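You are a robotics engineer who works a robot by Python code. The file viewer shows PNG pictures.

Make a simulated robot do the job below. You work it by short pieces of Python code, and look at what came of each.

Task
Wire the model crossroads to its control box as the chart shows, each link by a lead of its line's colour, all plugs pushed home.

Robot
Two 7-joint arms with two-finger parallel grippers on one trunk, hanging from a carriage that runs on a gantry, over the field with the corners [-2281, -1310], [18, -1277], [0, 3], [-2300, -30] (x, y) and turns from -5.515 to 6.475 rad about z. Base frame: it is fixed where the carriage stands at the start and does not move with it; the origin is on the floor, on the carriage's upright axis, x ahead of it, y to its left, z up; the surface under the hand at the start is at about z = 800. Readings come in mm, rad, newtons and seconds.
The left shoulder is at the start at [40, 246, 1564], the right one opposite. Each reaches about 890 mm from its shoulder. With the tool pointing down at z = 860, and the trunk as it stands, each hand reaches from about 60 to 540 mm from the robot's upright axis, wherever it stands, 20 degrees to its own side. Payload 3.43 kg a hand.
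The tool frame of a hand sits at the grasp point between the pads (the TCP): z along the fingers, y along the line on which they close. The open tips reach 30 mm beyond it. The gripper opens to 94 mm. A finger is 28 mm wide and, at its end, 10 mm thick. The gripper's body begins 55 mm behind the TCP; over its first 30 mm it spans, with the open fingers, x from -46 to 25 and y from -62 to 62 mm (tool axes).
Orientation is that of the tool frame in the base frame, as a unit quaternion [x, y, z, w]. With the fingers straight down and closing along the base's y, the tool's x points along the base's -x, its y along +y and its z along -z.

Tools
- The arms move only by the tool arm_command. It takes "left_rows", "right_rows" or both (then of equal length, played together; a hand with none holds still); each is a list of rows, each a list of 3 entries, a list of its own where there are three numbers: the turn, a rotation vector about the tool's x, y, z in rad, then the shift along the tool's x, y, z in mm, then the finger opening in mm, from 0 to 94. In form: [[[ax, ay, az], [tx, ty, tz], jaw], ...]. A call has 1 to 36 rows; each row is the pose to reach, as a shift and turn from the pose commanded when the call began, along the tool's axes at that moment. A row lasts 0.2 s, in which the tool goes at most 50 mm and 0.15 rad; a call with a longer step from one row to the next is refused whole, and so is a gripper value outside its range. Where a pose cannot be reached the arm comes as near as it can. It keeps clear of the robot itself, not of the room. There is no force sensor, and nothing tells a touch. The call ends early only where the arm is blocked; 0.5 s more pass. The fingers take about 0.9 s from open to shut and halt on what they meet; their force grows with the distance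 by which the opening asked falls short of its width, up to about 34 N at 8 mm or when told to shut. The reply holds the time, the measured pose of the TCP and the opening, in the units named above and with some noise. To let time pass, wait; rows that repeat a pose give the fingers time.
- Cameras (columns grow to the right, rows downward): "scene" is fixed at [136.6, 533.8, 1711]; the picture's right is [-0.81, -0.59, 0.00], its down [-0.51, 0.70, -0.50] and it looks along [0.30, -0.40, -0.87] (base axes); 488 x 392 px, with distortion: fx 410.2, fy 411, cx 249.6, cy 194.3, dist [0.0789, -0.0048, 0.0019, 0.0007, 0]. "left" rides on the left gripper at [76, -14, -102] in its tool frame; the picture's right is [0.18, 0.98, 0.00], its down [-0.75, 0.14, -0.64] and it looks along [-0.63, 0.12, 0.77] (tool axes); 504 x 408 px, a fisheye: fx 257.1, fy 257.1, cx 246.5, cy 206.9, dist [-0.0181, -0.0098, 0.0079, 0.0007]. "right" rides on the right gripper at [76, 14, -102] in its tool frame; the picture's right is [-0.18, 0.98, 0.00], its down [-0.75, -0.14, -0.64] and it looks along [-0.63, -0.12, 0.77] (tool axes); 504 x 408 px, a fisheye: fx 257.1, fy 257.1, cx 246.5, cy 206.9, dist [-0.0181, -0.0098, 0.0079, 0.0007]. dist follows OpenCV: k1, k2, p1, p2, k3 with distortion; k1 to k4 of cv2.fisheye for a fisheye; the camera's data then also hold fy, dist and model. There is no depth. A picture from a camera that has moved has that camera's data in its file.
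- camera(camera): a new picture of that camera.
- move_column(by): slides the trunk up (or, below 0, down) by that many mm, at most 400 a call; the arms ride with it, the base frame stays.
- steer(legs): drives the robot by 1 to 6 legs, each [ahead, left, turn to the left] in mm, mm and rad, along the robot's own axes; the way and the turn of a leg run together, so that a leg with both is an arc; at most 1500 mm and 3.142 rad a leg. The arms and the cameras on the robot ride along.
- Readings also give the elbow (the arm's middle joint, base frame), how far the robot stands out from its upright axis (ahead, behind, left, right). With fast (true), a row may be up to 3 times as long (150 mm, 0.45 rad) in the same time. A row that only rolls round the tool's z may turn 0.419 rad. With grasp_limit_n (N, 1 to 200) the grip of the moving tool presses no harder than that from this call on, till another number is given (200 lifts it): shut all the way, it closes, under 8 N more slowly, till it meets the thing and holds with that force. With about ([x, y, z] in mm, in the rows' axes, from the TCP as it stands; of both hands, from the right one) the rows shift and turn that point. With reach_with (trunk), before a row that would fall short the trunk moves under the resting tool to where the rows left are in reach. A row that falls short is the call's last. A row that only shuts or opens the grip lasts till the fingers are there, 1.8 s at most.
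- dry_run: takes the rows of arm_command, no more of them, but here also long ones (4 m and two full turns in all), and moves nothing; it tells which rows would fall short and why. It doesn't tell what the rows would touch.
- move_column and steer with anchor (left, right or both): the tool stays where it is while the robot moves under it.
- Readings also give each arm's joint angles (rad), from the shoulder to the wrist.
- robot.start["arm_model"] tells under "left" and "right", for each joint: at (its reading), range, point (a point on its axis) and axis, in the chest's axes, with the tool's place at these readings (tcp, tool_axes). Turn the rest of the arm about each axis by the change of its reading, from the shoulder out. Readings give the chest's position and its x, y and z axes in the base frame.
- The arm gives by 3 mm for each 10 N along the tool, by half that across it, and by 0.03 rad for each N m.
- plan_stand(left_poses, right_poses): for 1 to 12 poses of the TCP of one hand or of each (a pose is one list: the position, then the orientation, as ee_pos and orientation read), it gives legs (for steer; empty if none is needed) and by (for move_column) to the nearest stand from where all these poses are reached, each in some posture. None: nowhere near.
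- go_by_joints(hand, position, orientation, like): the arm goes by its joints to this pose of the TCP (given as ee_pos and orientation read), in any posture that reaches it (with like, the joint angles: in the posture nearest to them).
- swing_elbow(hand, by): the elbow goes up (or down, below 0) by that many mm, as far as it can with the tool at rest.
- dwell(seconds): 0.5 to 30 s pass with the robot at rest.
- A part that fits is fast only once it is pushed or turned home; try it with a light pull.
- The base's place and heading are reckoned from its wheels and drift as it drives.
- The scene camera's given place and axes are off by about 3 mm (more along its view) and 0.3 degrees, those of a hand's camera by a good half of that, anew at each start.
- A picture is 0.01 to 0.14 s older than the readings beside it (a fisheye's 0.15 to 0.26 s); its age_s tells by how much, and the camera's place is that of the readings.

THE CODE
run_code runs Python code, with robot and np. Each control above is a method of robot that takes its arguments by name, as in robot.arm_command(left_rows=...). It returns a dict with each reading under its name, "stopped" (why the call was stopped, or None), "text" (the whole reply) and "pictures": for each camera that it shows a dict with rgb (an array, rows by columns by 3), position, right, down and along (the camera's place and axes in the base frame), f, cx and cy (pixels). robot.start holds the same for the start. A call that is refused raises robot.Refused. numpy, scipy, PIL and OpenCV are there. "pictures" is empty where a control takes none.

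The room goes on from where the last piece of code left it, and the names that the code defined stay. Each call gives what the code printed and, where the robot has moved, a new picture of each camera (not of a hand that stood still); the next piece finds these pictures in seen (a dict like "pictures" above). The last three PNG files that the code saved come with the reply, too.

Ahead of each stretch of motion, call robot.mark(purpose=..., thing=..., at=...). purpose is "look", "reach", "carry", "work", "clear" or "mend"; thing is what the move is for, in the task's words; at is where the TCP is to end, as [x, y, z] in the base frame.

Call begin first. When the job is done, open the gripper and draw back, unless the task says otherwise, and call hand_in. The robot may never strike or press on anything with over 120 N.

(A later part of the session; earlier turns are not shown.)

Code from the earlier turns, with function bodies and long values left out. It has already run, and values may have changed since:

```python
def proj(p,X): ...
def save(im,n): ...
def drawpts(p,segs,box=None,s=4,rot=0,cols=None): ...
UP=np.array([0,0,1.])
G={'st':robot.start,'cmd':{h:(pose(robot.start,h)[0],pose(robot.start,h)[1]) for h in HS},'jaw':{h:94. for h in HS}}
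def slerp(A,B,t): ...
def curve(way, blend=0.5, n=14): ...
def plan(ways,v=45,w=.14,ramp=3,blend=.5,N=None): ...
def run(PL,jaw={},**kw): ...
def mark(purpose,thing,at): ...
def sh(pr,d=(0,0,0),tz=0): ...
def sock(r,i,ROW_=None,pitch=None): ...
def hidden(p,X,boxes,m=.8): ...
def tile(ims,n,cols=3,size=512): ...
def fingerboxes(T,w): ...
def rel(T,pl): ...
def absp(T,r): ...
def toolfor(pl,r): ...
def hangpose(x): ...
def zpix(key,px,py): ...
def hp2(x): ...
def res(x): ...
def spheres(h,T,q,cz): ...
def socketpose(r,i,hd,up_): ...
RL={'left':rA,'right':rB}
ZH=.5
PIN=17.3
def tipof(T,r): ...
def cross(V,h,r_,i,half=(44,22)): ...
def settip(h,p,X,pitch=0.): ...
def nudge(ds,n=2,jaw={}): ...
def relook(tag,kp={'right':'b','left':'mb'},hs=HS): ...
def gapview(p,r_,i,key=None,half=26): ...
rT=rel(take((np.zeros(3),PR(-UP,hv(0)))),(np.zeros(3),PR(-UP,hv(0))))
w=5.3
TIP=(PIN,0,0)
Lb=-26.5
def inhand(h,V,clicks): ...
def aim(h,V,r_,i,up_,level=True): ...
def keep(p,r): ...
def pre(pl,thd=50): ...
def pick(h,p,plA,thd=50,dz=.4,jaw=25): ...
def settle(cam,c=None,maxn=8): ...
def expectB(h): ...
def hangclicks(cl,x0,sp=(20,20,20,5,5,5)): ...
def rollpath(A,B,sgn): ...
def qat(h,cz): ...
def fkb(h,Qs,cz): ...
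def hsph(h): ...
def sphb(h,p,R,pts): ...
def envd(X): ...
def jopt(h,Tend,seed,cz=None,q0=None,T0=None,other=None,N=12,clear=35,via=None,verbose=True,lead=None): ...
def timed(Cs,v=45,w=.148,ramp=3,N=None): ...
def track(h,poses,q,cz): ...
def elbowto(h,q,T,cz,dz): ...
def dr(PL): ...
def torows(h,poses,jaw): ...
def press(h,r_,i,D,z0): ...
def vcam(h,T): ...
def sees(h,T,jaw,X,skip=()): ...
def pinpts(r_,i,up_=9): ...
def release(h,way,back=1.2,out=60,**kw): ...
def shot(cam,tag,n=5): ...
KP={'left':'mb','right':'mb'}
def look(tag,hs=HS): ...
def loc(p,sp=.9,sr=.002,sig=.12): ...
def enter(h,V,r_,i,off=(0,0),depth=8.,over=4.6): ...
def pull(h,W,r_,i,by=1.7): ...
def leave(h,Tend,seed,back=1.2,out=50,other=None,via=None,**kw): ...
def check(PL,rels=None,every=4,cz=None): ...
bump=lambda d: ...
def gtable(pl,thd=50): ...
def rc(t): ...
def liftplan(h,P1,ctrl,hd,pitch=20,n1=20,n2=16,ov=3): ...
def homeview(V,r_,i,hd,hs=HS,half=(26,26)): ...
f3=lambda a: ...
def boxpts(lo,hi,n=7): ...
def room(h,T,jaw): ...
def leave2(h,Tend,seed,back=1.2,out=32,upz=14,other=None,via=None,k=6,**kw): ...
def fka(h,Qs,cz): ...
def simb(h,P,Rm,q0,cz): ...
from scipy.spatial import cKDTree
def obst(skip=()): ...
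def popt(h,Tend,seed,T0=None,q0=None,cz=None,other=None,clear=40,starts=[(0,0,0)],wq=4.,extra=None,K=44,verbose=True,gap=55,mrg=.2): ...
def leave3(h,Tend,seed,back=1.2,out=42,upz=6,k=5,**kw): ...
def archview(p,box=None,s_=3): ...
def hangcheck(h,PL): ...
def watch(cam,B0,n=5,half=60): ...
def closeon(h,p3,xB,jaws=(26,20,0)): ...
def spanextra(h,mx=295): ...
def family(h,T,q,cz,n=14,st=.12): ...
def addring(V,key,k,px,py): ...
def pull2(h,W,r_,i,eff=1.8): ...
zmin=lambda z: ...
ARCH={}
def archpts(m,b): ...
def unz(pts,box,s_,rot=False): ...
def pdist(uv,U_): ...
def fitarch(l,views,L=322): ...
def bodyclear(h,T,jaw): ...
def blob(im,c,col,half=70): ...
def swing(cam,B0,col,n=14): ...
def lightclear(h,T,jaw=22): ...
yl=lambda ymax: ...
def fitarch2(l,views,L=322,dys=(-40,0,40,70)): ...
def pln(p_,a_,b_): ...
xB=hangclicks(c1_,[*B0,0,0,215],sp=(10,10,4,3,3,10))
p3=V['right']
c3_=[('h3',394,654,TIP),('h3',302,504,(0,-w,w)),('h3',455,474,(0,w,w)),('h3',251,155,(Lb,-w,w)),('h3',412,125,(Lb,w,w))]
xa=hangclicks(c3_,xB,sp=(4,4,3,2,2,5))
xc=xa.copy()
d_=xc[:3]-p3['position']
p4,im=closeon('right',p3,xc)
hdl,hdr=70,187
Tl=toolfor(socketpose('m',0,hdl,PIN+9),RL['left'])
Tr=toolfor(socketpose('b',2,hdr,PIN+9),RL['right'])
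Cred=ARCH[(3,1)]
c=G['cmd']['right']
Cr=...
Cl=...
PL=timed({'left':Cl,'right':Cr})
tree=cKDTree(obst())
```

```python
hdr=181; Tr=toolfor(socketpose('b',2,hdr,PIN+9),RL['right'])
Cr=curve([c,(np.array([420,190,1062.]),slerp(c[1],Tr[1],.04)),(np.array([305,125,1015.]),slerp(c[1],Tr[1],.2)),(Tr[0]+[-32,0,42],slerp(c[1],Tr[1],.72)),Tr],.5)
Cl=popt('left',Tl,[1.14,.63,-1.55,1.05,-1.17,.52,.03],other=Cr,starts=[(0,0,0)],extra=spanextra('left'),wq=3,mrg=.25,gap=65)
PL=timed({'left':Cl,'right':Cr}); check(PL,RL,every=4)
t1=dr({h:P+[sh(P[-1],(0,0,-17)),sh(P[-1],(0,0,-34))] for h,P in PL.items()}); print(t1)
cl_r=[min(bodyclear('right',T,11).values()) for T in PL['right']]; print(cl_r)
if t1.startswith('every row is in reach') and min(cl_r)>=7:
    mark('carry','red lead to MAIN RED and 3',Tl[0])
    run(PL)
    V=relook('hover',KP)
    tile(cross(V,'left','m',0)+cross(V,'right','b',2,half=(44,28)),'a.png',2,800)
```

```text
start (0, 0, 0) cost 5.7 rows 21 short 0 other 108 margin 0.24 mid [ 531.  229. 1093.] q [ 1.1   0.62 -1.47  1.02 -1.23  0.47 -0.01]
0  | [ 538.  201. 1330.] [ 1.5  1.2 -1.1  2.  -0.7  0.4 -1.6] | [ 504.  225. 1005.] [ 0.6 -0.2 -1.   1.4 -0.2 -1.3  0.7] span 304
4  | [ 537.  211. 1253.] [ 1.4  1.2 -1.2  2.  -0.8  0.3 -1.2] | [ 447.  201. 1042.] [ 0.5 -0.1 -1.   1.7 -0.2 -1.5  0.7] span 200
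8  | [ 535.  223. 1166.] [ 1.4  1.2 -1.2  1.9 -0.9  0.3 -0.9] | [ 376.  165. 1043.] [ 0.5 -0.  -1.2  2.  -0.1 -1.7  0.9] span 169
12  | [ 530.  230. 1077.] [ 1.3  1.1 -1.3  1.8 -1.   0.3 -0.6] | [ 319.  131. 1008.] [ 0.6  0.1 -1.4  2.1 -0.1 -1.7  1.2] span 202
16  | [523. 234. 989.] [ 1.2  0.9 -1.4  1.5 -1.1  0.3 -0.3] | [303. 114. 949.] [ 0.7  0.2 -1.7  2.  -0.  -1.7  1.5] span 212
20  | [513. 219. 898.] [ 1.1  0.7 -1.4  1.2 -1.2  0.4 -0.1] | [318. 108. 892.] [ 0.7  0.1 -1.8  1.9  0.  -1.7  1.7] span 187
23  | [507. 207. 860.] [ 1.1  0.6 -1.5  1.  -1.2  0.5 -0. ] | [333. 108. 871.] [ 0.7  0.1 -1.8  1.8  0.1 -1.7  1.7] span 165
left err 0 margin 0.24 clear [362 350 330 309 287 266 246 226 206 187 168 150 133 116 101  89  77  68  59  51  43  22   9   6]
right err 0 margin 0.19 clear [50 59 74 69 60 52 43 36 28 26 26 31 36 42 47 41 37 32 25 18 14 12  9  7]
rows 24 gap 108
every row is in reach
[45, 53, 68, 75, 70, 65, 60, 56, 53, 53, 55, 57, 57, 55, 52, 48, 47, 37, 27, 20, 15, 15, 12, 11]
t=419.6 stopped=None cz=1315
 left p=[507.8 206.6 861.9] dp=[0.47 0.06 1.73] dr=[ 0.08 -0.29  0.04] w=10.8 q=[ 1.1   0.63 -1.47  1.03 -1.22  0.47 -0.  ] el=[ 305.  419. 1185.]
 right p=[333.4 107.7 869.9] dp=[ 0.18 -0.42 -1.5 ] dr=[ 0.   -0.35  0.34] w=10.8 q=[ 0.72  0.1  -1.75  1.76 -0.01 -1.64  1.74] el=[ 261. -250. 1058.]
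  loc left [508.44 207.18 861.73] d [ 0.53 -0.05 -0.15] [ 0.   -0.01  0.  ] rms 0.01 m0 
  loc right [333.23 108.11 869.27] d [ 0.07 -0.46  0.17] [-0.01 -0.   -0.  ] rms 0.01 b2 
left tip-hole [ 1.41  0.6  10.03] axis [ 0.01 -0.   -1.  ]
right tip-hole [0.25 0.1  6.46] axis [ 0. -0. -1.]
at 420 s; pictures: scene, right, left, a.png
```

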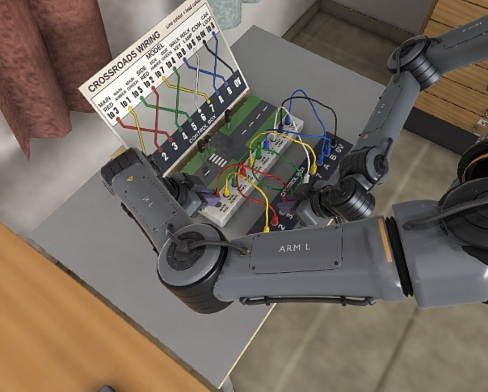

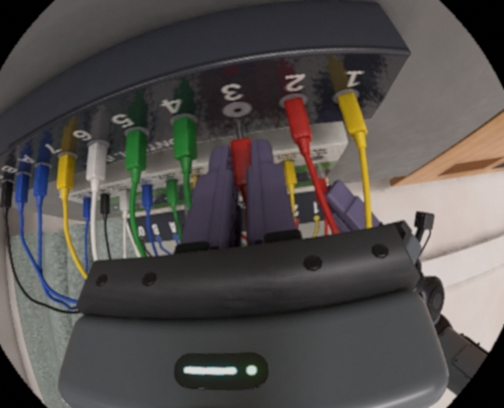

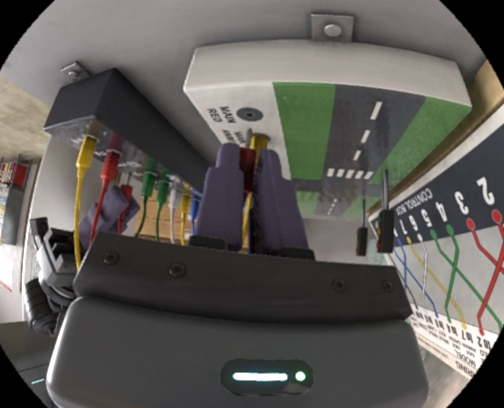

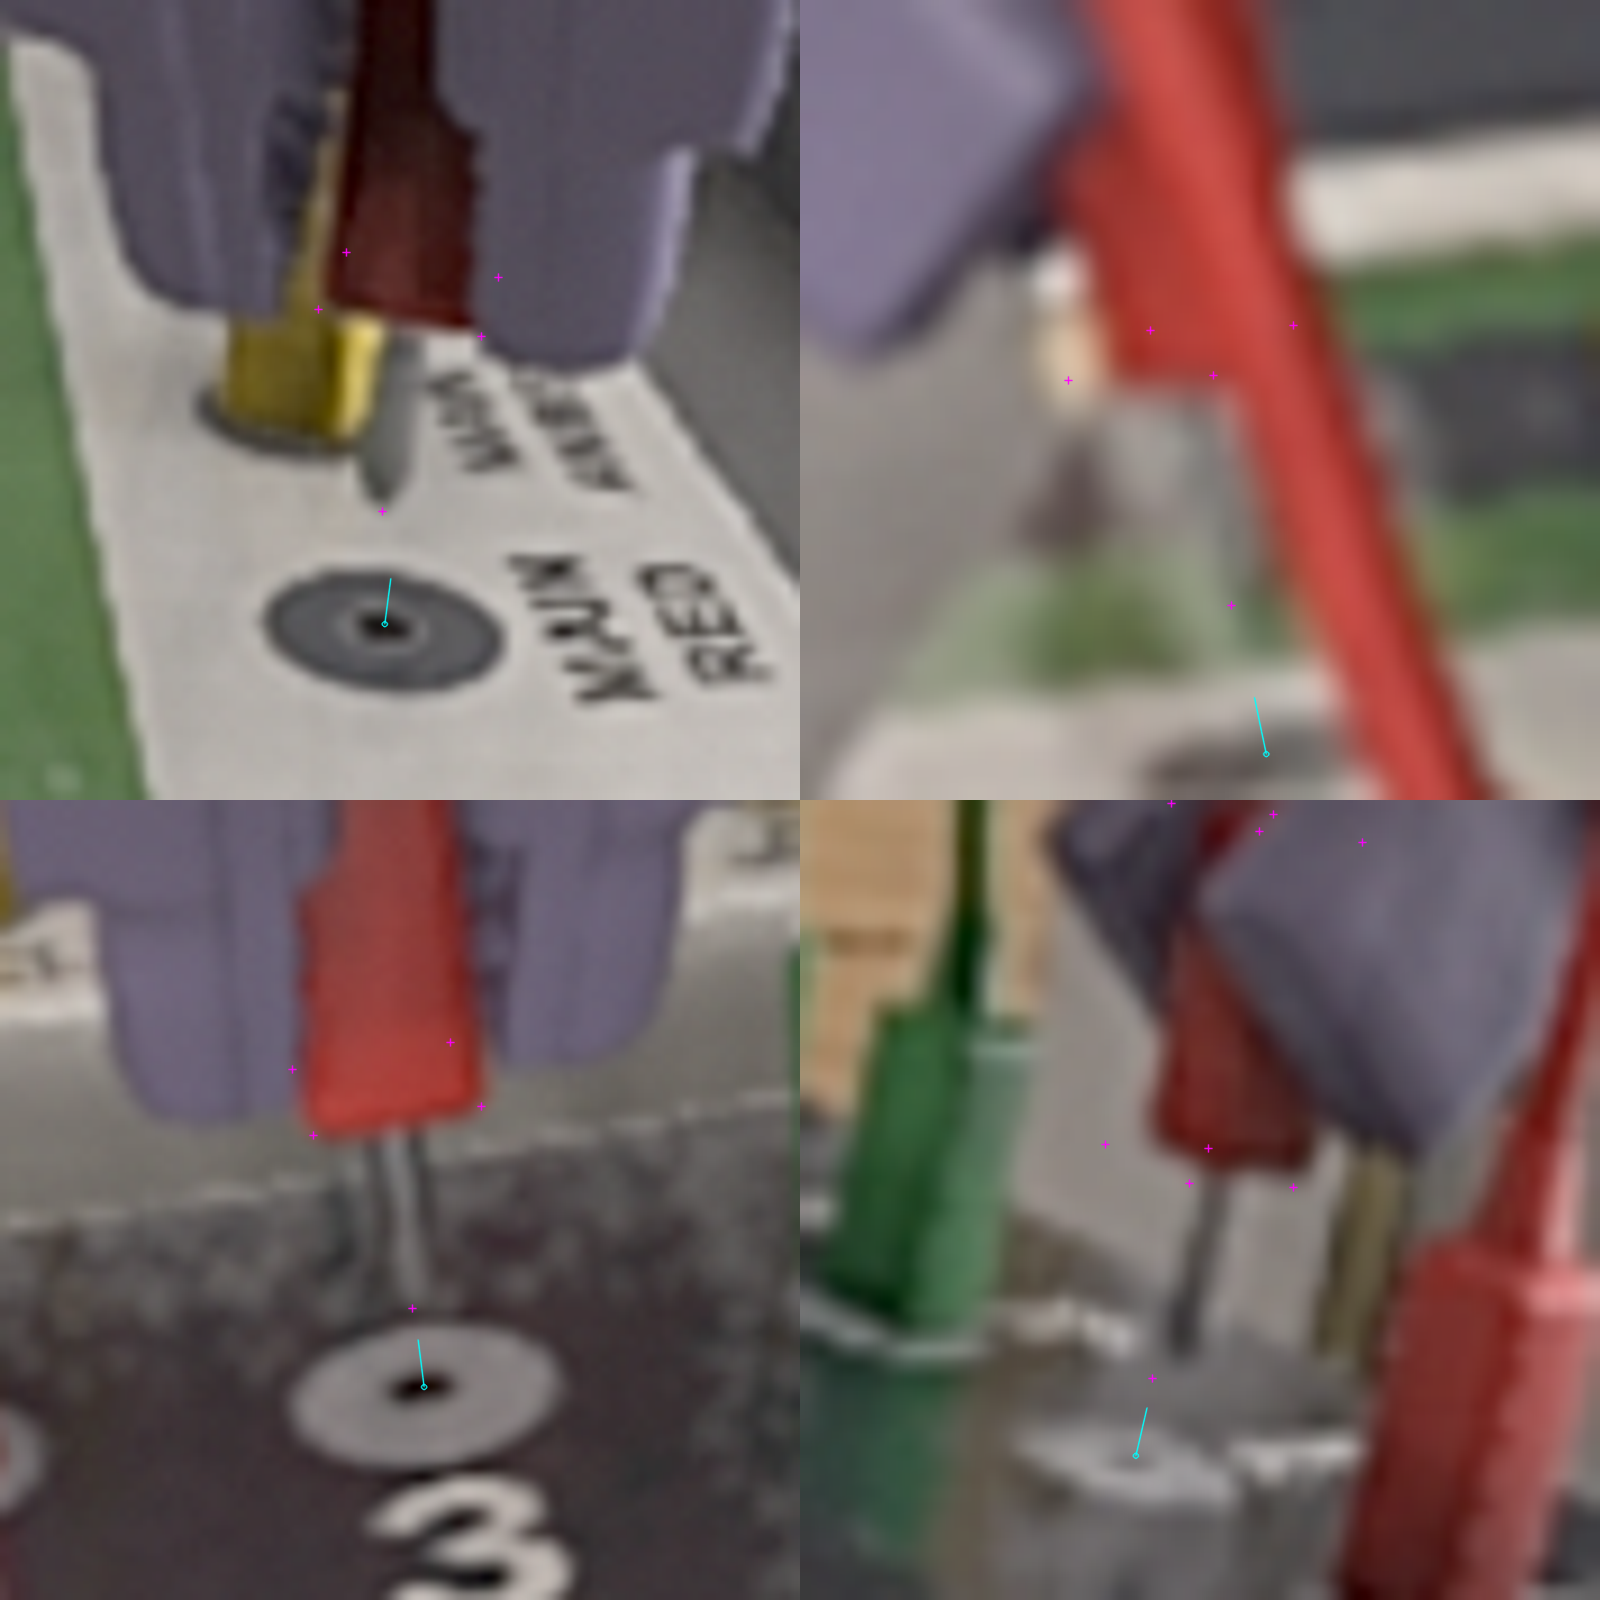

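```python
addring(V,('right','left'),('b',2),1124,1463); addring(V,('left','right'),('m',0),1270,758)
inhand('left',V,[('left',380,506,TIP),('left',328,305,(0,-w,w)),('left',474,331,(0,w,w)),('right',1257,610,TIP),('right',1222,430,(3.5,0,0))])
inhand('right',V,[('right',413,1303,TIP),('right',314,1139,(0,-w,w)),('right',484,1110,(0,w,w)),('left',1179,1362,TIP),('left',1216,1185,(2,0,0))])
Tl_=aim('left',V,'m',0,3,level=False); Tr_=aim('right',V,'b',2,3,level=False)
run(plan({'left':[Tl_],'right':[Tr_]},v=6,w=.03,ramp=1.5))
V=relook('aim',KP)
tile(cross(V,'left','m',0)+cross(V,'right','b',2,half=(44,28)),'a.png',2,800)
```

```text
d [0.8  0.64 0.27] [-0.01  0.02 -0.13] [0.01 0.08]
d [ 0.05 -0.45  0.22] [-0.03  0.03  0.06] [0.01 0.04]
 clicks [-1.45  0.24  2.63  0.22 -1.18 -0.3 ] sd [0.23 0.24 0.42 1.73 1.43 0.77] 
  res [-0.1 -0.2  0.4  0.  -0.4 -0.  -0.1 -0.  -0.   1.1]
left front [ 1.33  0.24 45.98] tip [12.74  0.34 58.98] angle 41.3
 clicks [ 1.47  0.22 -3.08  0.34  2.89  0.06] sd [0.26 0.2  0.49 1.61 1.6  0.7 ] 
  res [ 0.1 -0.4 -0.3  0.1  0.2  0.   0.6 -0.1 -0.2  0.6]
right front [10.51  0.22 36.35] tip [20.95  0.2  50.14] angle 37.1
left move [-1.07  1.12 -6.39] [0. 0. 0.]
right move [ 2.05 -0.25 -4.92] [0. 0. 0.]
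t=420.4 stopped=None cz=1315
 left p=[509.  206.5 854.5] dp=[ 2.74 -1.16  0.72] dr=[-0.1  -0.29 -0.04] w=10.8 q=[ 1.1   0.61 -1.48  1.   -1.21  0.48 -0.02] el=[ 304.  415. 1181.]
 right p=[336.1 108.5 865.6] dp=[ 0.83  0.63 -0.88] dr=[-0.04 -0.35  0.45] w=10.8 q=[ 0.73  0.1  -1.76  1.75 -0.01 -1.63  1.75] el=[ 261. -250. 1058.]
  loc left [508.51 206.85 855.47] d [ 0.34 -0.85  1.29] [-0.02 -0.    0.  ] rms 0.02 m0 
  loc right [335.75 108.16 864.55] d [-0.16 -0.5  -0.19] [-0.01  0.   -0.  ] rms 0.01 b2 
left tip-hole [ 0.89 -1.96  2.63] axis [ 0.02  0.02 -1.  ]
right tip-hole [0.52 0.32 3.16] axis [ 0.05  0.   -1.  ]
at 420 s; pictures: scene, right, left, a.png
```

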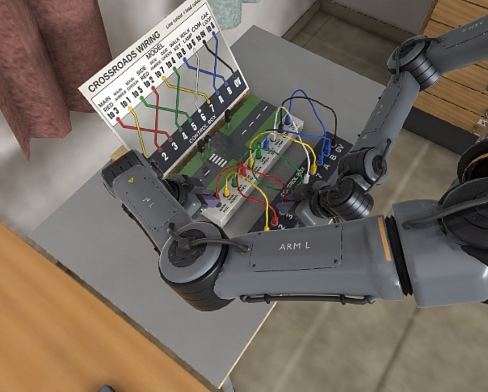

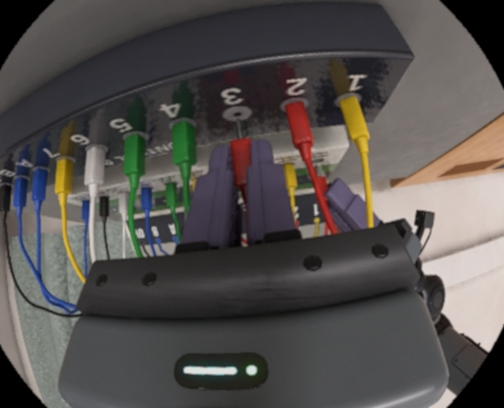

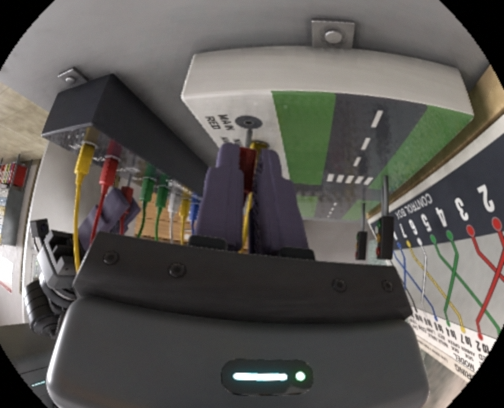

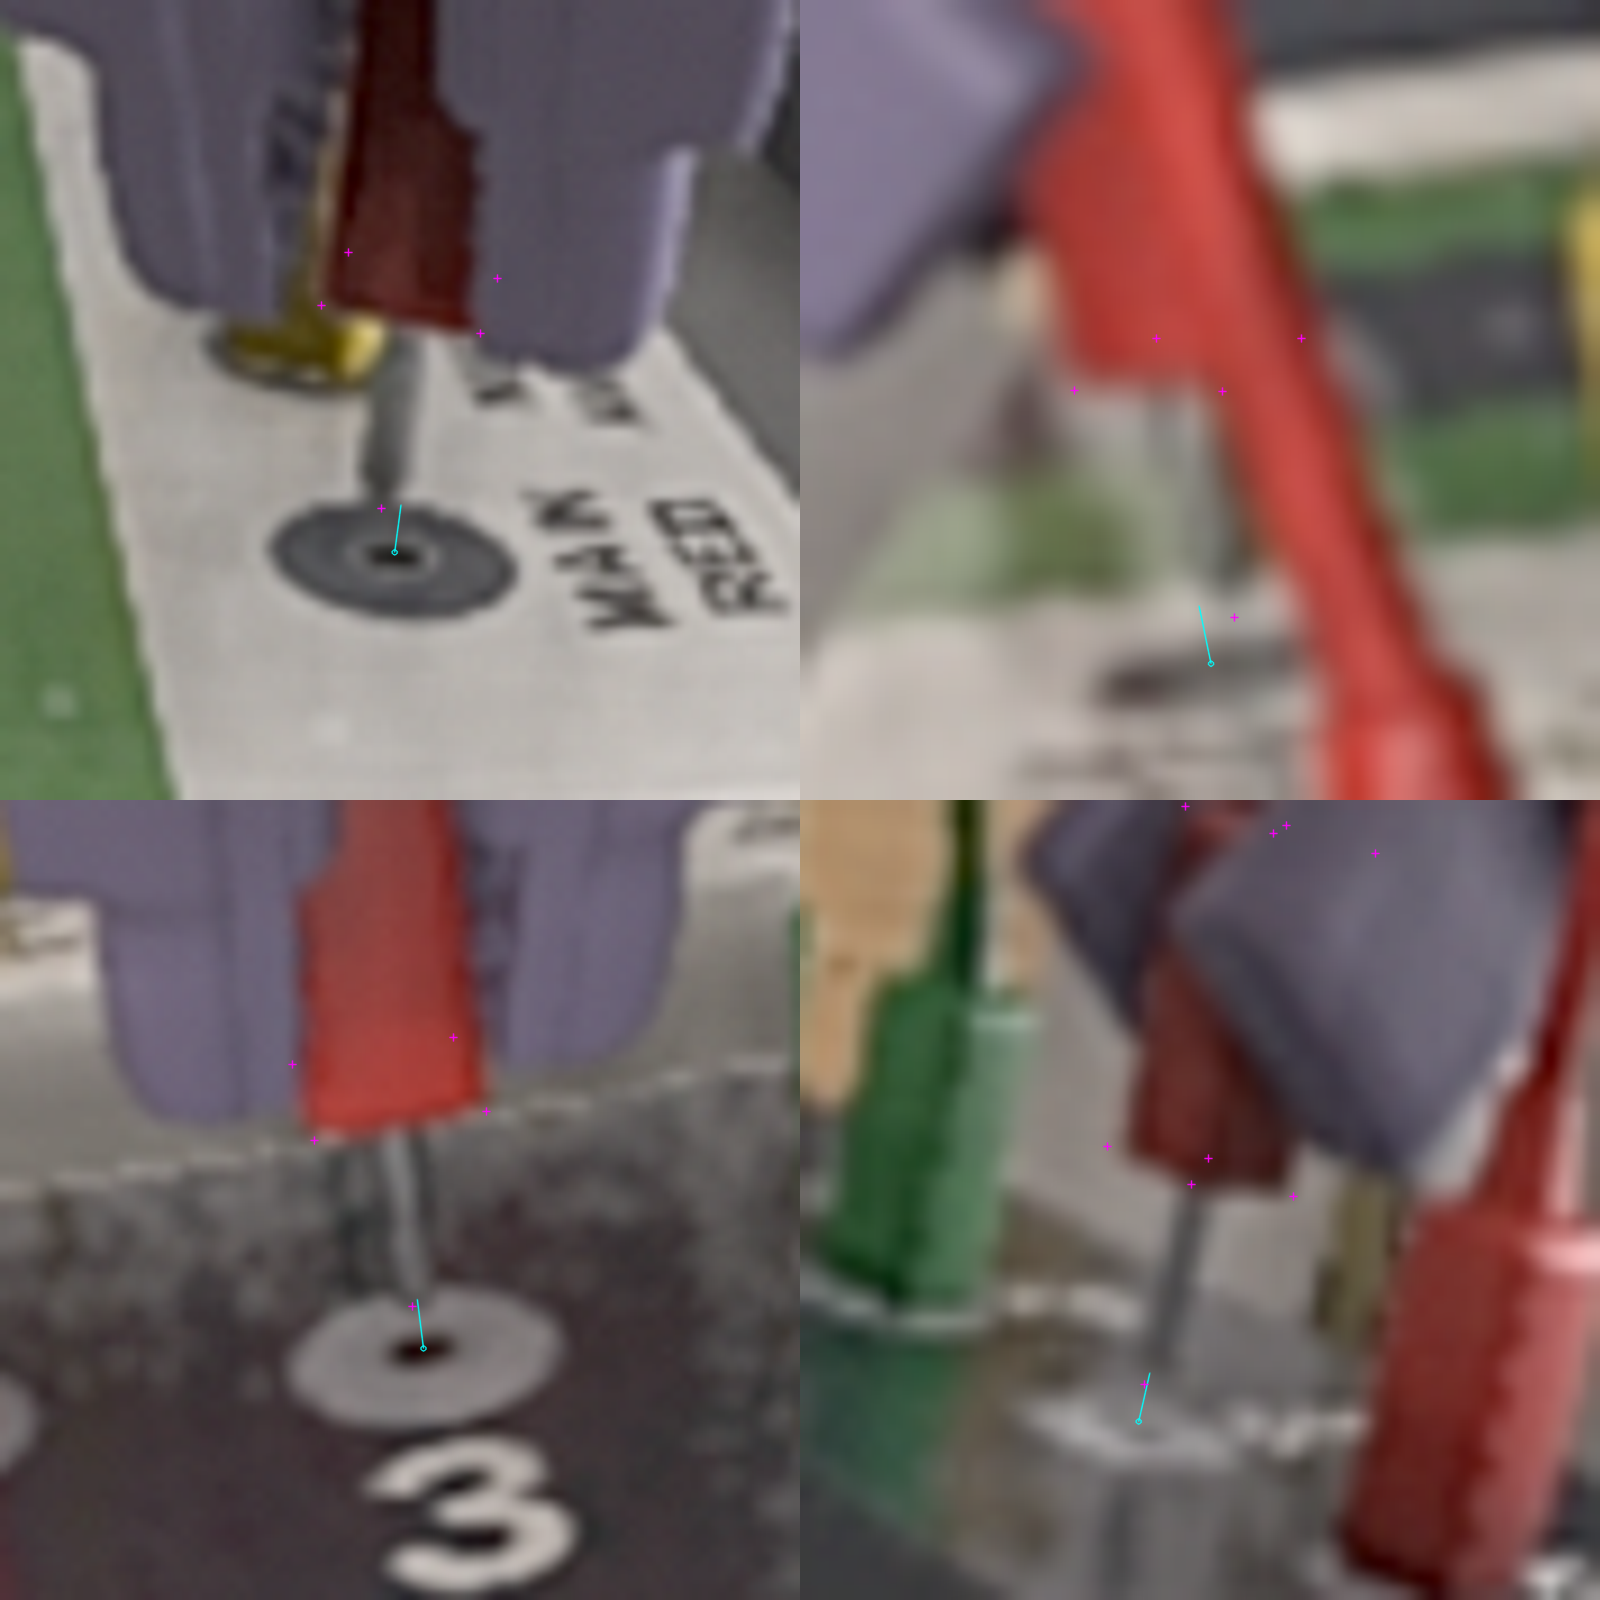

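```python
addring(V,('right','left'),('b',2),1135,1427); addring(V,('left','right'),('m',0),1220,671)
inhand('left',V,[('left',381,506,TIP),('left',328,305,(0,-w,w)),('left',474,331,(0,w,w)),('right',1226,606,TIP),('right',1183,420,(3,0,0))])
inhand('right',V,[('right',413,1303,TIP),('right',314,1139,(0,-w,w)),('right',484,1110,(0,w,w)),('left',1159,1380,TIP),('left',1193,1205,(2,0,0))])
tile(cross(V,'left','m',0)+cross(V,'right','b',2,half=(44,28)),'a.png',2,800)
```

```text
d [ 0.37 -0.73  1.35] [-0.04 -0.01 -0.02] [0.01 0.02]
d [-0.53 -0.51  0.02] [ 0.   -0.01  0.11] [0.01 0.06]
 clicks [ 0.45 -0.13 -1.06  0.17  0.73 -0.15] sd [0.23 0.24 0.43 1.73 1.34 0.75] 
  res [-0.  -0.1  0.5  0.1 -0.4 -0.1 -0.  -0.2 -0.1  1. ]
left front [ 1.78  0.11 44.92] tip [13.03  0.26 58.06] angle 40.6
 clicks [ 0.02 -0.   -0.07  0.19  0.22  0.03] sd [0.28 0.2  0.54 1.59 1.48 0.7 ] 
  res [ 0.1 -0.3 -0.2  0.1  0.2 -0.   0.8 -0.1 -0.3  0.9]
right front [10.53  0.22 36.28] tip [20.92  0.19 50.11] angle 36.9
left tip-hole [ 1.11 -1.07  3.21] axis [ 0.01  0.01 -1.  ]
right tip-hole [0.16 0.34 3.42] axis [ 0.06  0.   -1.  ]
at 420 s; pictures: a.png
```

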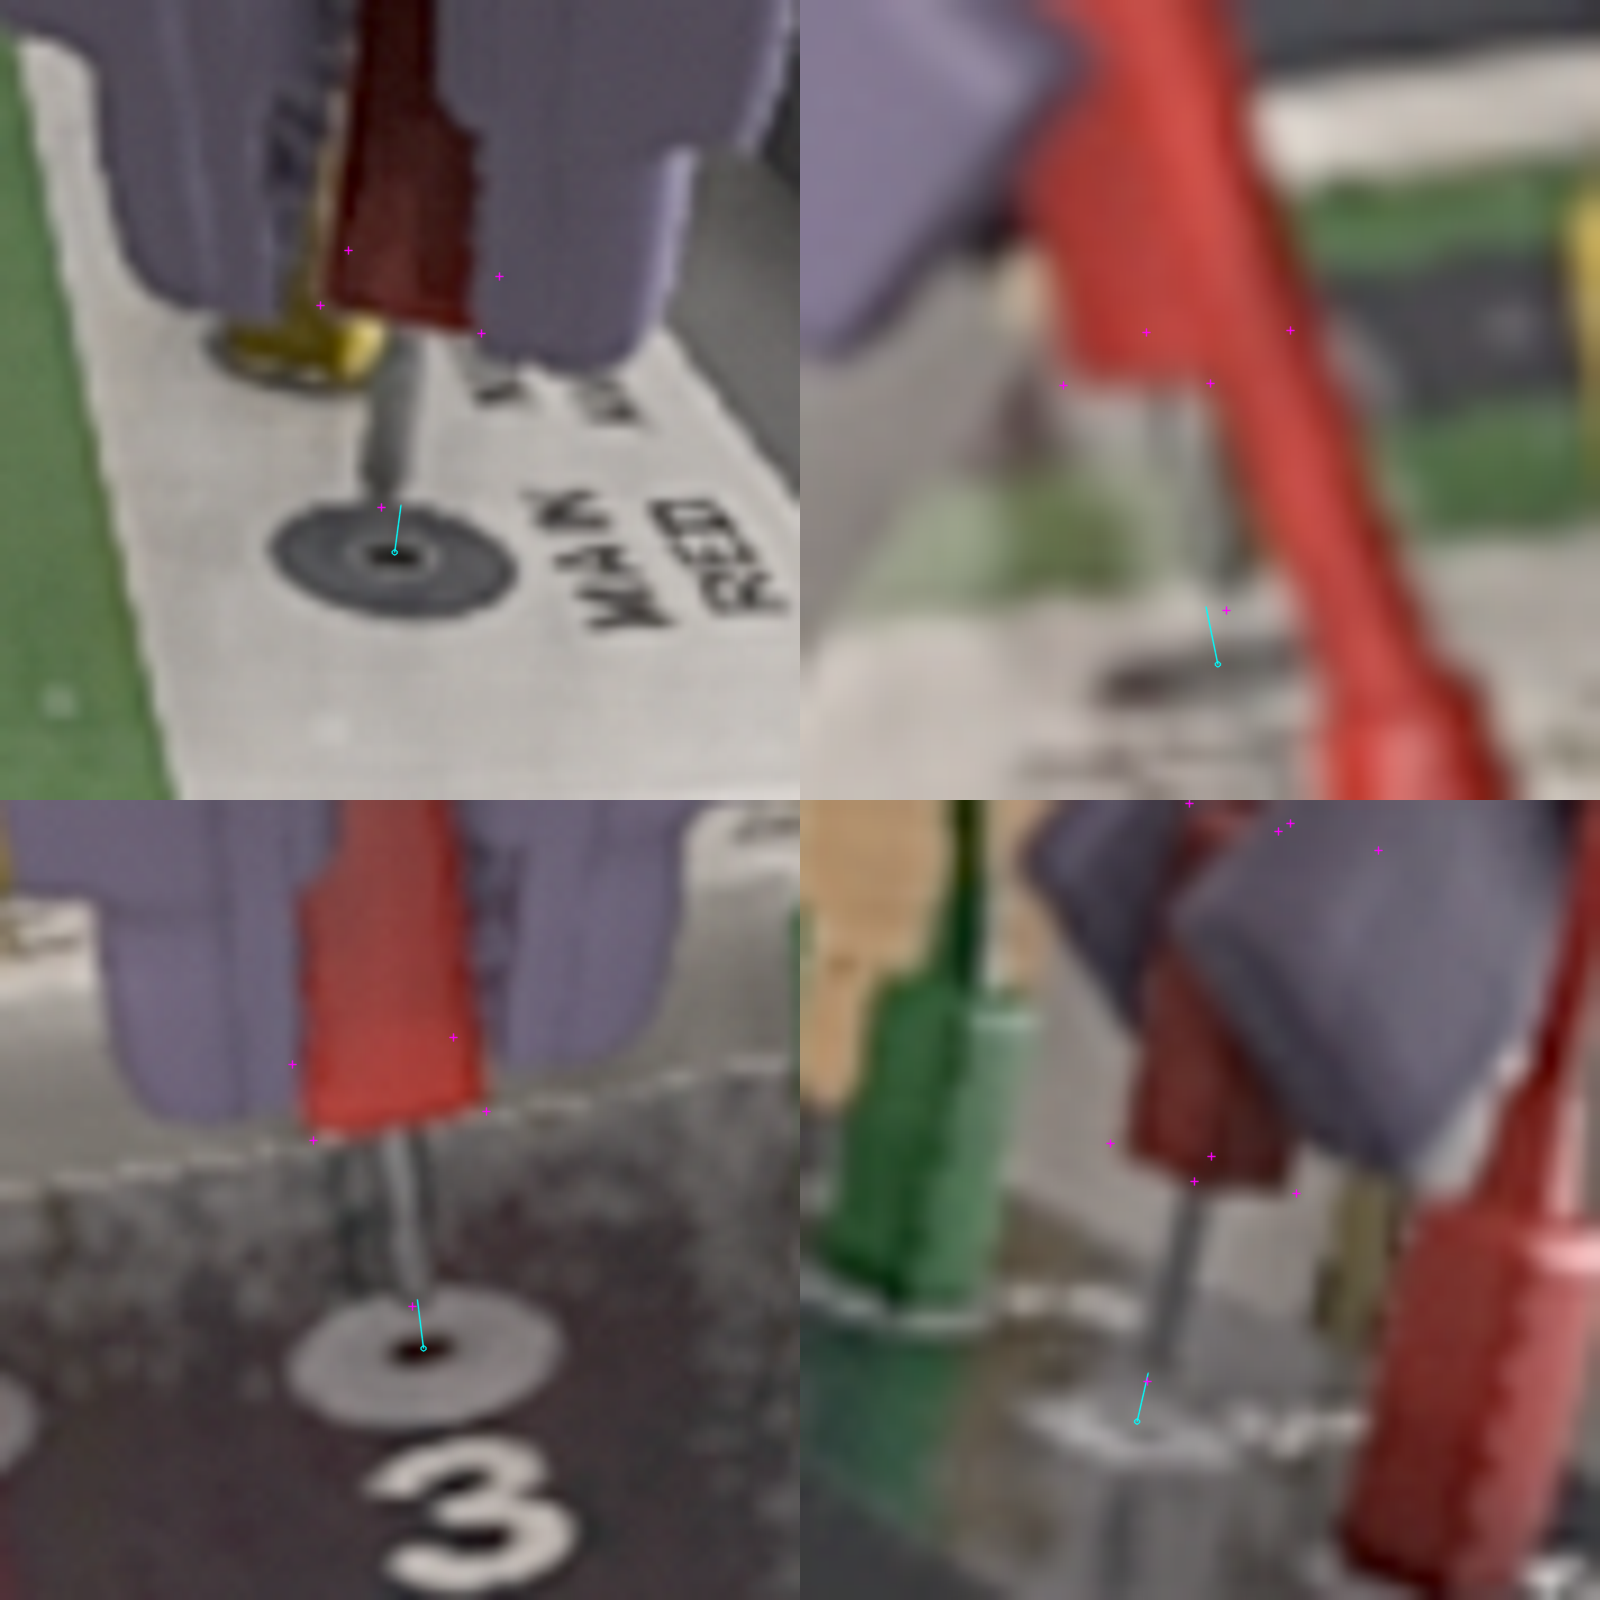

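```python
mark('work','red plug into MAIN RED',G['cmd']['left'][0]-UP*20)
V0=V
W=enter('left',V,'m',0,(0,0),over=6.5)
if W: tile(homeview(W,'m',0,hdl),'a.png',2,700)
```

```text
t=421.5 stopped=None cz=1315
 left p=[507.1 207.1 844.5] dp=[ 1.95 -1.64  1.94] dr=[-0.39 -0.44  0.12] w=10.8 q=[ 1.08  0.6  -1.49  0.98 -1.19  0.49 -0.04] el=[ 301.  414. 1180.]
 right p=[337.1 108.4 864.5] dp=[ 1.83  0.53 -1.98] dr=[ 0.05 -0.24 -0.13] w=10.8 q=[ 0.72  0.1  -1.76  1.75 -0.   -1.64  1.75] el=[ 261. -250. 1056.]
lag after entering 0.9
t=422.6 stopped=None cz=1317
 left p=[507.3 207.9 835.2] dp=[ 2.15 -0.84  8.34] dr=[-1.2  -0.04 -0.14] w=10.8 q=[ 1.08  0.57 -1.51  0.91 -1.19  0.53 -0.08] el=[ 305.  404. 1177.]
 right p=[335.4 108.2 864.3] dp=[ 0.13  0.33 -2.18] dr=[ 0.05 -0.24 -0.13] w=10.8 q=[ 0.72  0.1  -1.76  1.75 -0.   -1.63  1.75] el=[ 259. -249. 1056.]
  loc left no rings
  loc right [336.08 108.47 864.39] d [0.19 0.11 0.3 ] [ 0. -0.  0.] rms 0.00 b2 
pressed: tip [ -0.39  -0.66 -17.14] give 7.0
at 423 s; pictures: scene, left, a.png
```

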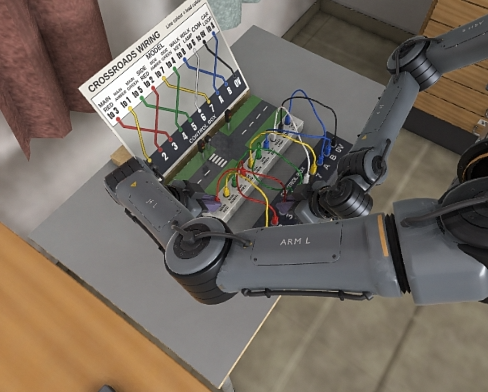

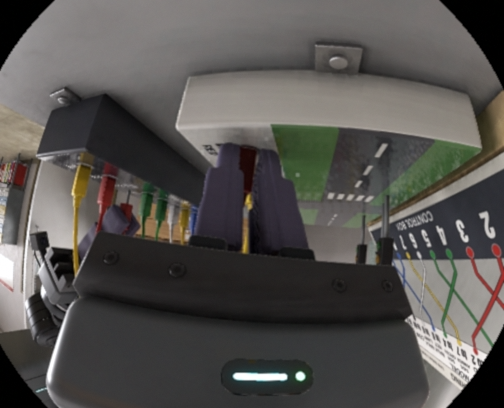

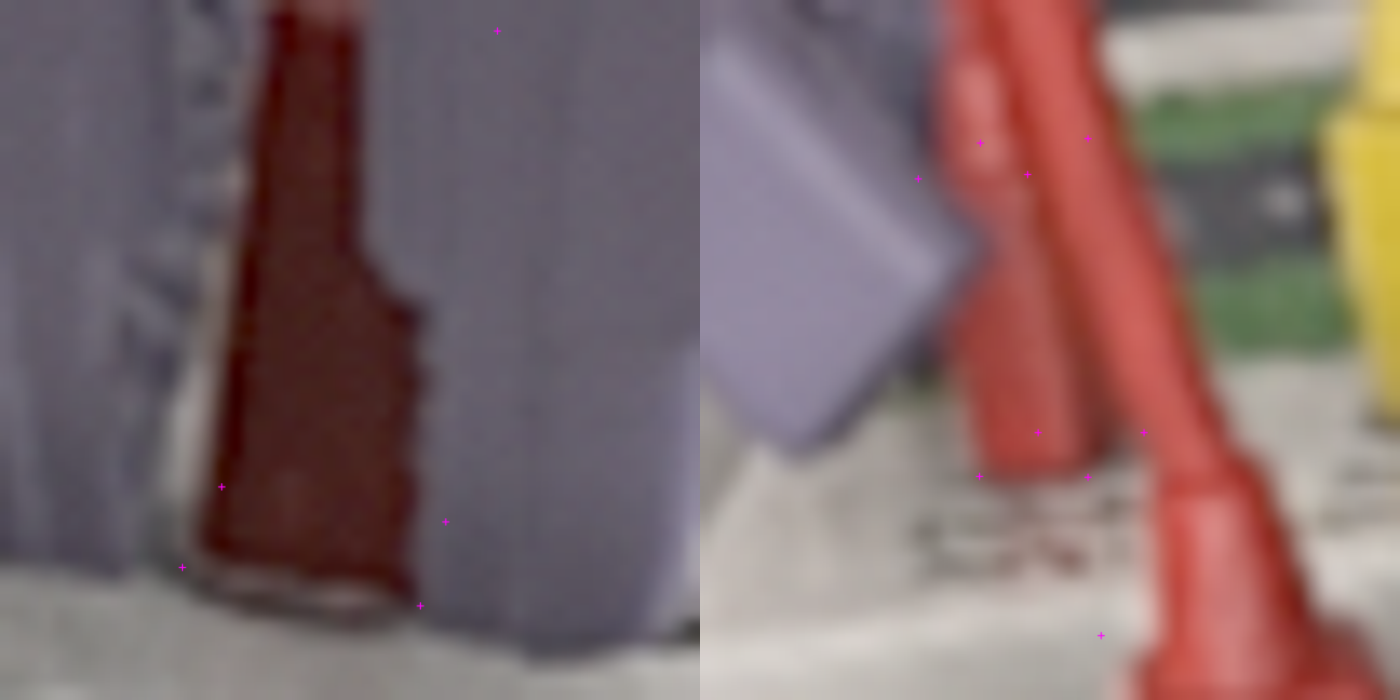

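```python
mark('work','light pull on red plug in MAIN RED',G['cmd']['left'][0]+UP*8.8)
U=pull('left',W,'m',0,by=1.8); print(tipof(U['left']['T'],RL['left'])-sock('m',0)-UP*ZH,U['left']['T'][0]-G['cmd']['left'][0])
tile(cross(U,'right','b',2,half=(44,28)),'b.png',2,800)
```

```text
t=423.4 stopped=None cz=1315
 left p=[507.7 207.1 836. ] dp=[ 2.55 -1.64  0.38] dr=[-0.11 -0.38  0.17] w=10.8 q=[ 1.08  0.58 -1.5   0.94 -1.19  0.5  -0.06] el=[ 306.  406. 1174.]
 right p=[335.5 109.1 865.4] dp=[ 0.23  1.23 -1.08] dr=[ 0.05 -0.24 -0.13] w=10.8 q=[ 0.72  0.1  -1.76  1.75 -0.   -1.64  1.75] el=[ 260. -250. 1056.]
  loc left no rings
  loc right [335.33 108.34 864.73] d [-0.08 -0.33 -0.09] [-0.01  0.   -0.  ] rms 0.00 b2 
rose by [ 0.09 -0.52  1.31] reading 0.8
[  0.04  -0.38 -16.29] [ 2.23 -0.79  0.29]
right tip-hole [0.09 0.38 3.38] axis [ 0.06 -0.   -1.  ]
at 423 s; pictures: scene, a.png, b.png
```

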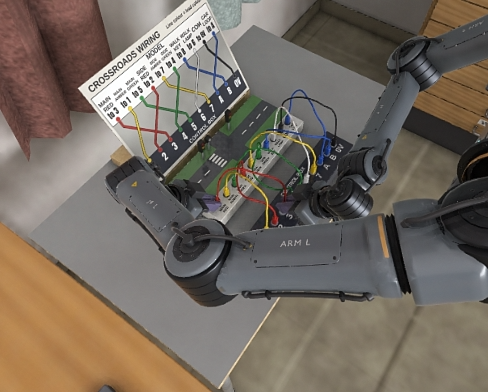

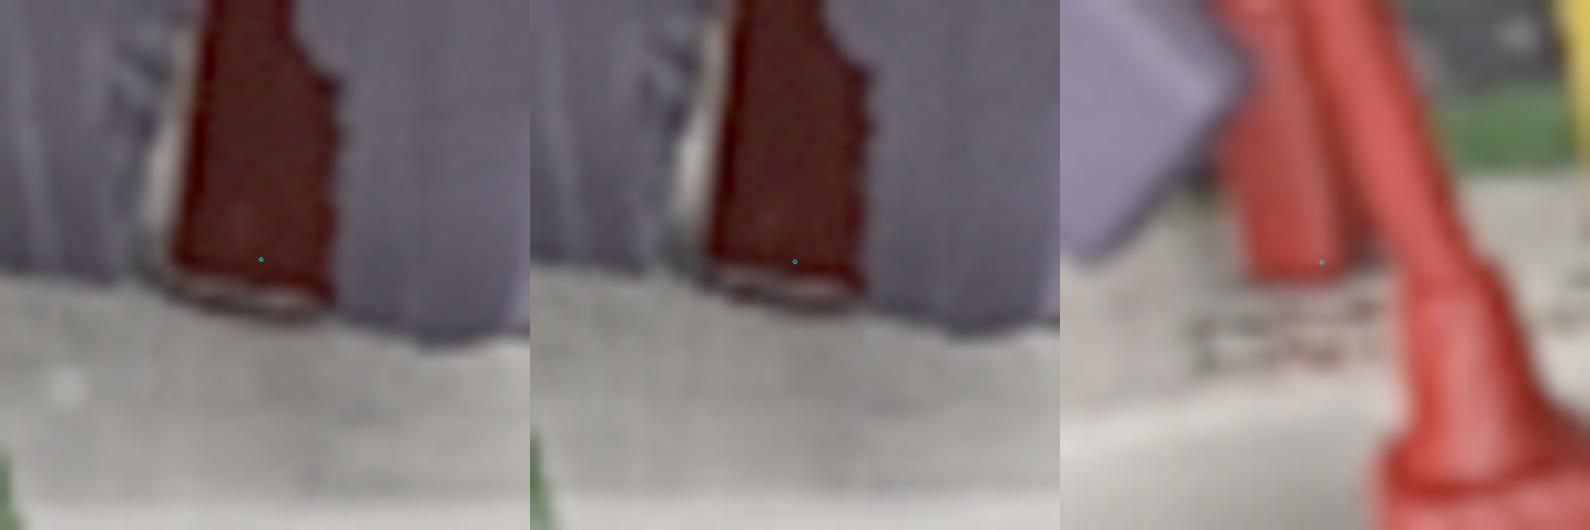

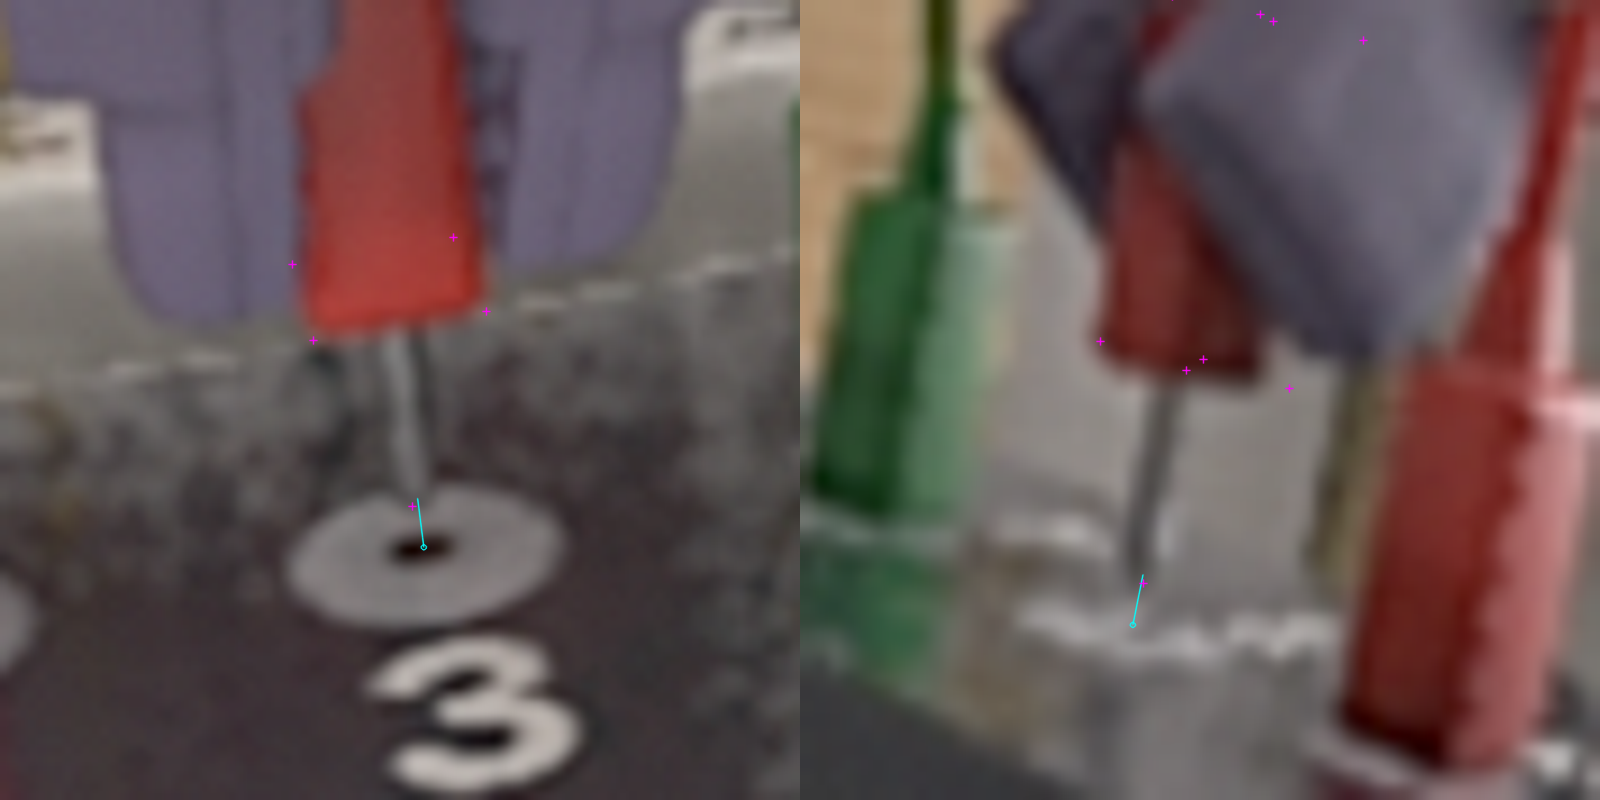

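```python
mark('work','red plug into socket 3',G['cmd']['right'][0]-UP*21)
WL,UL=W,U
W=enter('right',U,'b',2,(-0.3,0),over=8.0)
if W: tile(homeview(W,'b',2,hdr,hs=('right','left')),'a.png',2,700); print(W['right']['T'][0]-G['cmd']['right'][0])
```

```text
t=424.5 stopped=None cz=1315
 left p=[507.6 207.1 836. ] dp=[ 2.45 -1.64  0.38] dr=[-0.11 -0.38  0.17] w=10.8 q=[ 1.08  0.58 -1.5   0.94 -1.19  0.49 -0.06] el=[ 306.  406. 1174.]
 right p=[336.1 107.4 855.1] dp=[ 0.61 -0.09 -0.  ] dr=[ 0.05 -0.49 -0.13] w=10.8 q=[ 0.73  0.1  -1.78  1.72  0.01 -1.61  1.76] el=[ 262. -251. 1058.]
lag after entering 1.7
t=425.7 stopped=None cz=1316
 left p=[507.6 207.1 836. ] dp=[ 2.45 -1.64  0.38] dr=[-0.11 -0.38  0.17] w=10.8 q=[ 1.08  0.58 -1.5   0.94 -1.19  0.49 -0.06] el=[ 307.  408. 1174.]
 right p=[336.  106.6 845.1] dp=[ 0.51 -0.89  7.2 ] dr=[ 0.09 -0.49 -0.24] w=10.8 q=[ 0.73  0.09 -1.8   1.7   0.02 -1.59  1.78] el=[ 262. -246. 1056.]
  loc left no rings
  loc right no rings
pressed: tip [  0.9   -0.16 -16.34] give 8.8
[0.39 0.26 7.02]
at 426 s; pictures: scene, right, a.png
```

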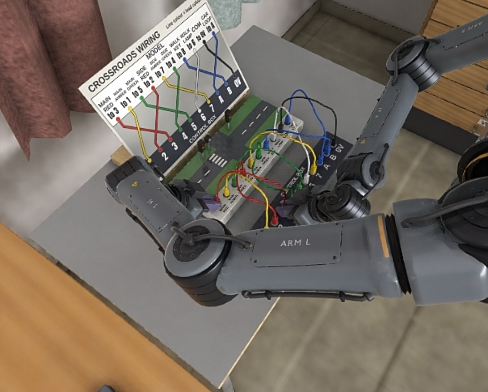

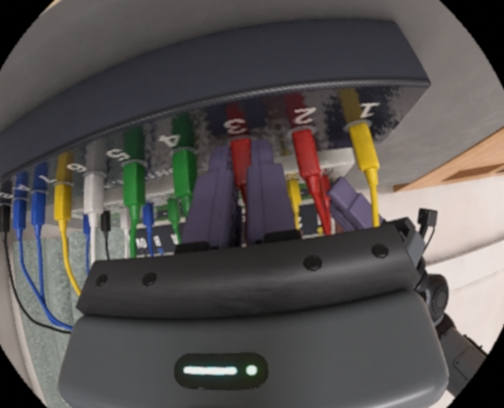

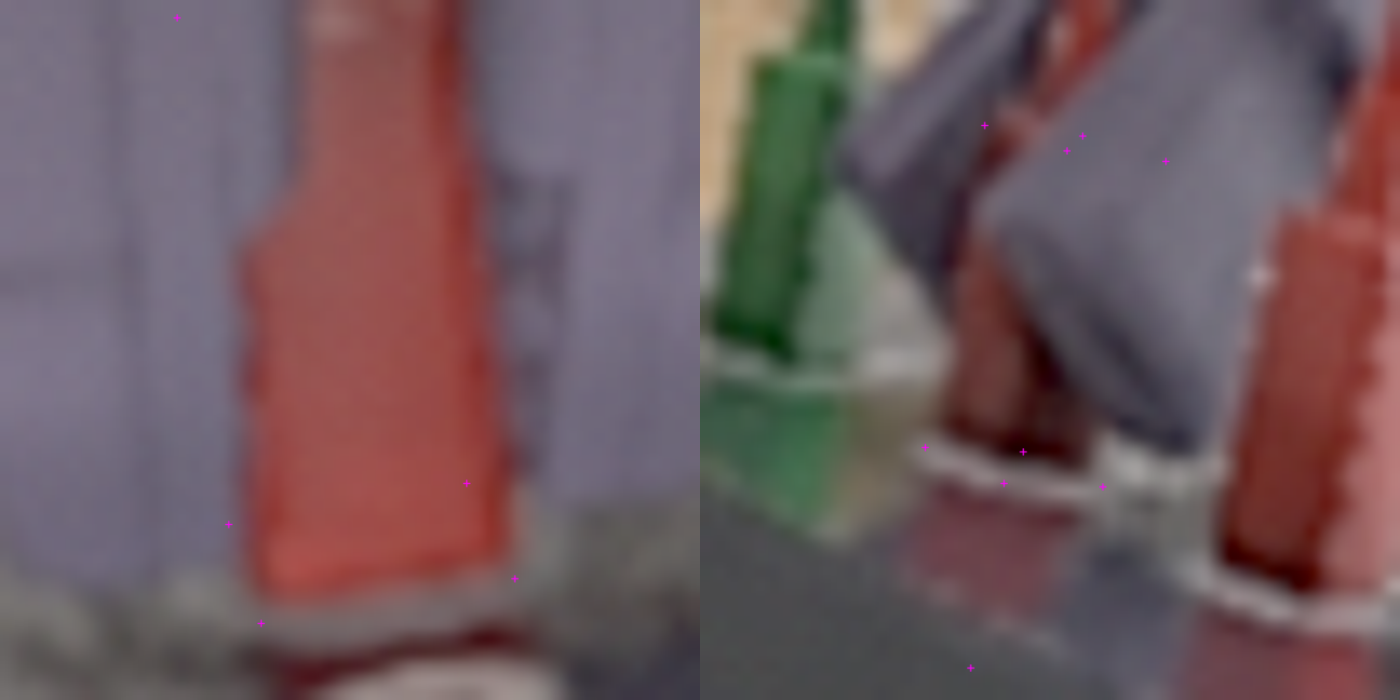

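```python
mark('work','light pull on red plug in socket 3',G['cmd']['right'][0]+UP*10.7)
U=pull('right',W,'b',2,by=1.9); print(U['right']['T'][0]-G['cmd']['right'][0], G['st']['right_ee_pos']-G['cmd']['right'][0])
bx=(95,150,165,220); bx2=(205,105,275,175)
save(np.vstack([np.hstack([drawpts(X_['left'],[],bx,9)[::-1,::-1] for X_ in (W,U)]),np.hstack([drawpts(X_['right'],[],bx2,9)[::-1,::-1] for X_ in (W,U)])]),'b.png')
```

```text
t=426.6 stopped=None cz=1316
 left p=[507.6 207.1 836. ] dp=[ 2.45 -1.64  0.38] dr=[-0.12 -0.44  0.02] w=10.8 q=[ 1.08  0.58 -1.5   0.94 -1.19  0.49 -0.05] el=[ 305.  407. 1172.]
 right p=[336.3 106.4 845.6] dp=[ 0.81 -1.09 -3.02] dr=[ 0.27 -0.13 -0.05] w=10.8 q=[ 0.73  0.1  -1.79  1.7   0.01 -1.59  1.77] el=[ 261. -248. 1055.]
  loc left no rings
  loc right no rings
rose by [ 0.03 -0.59  0.65] reading 0.5
[ 0.42 -0.34 -3.04] [ 0.81 -1.09 -3.02]
at 427 s; pictures: scene, a.png, b.png
```

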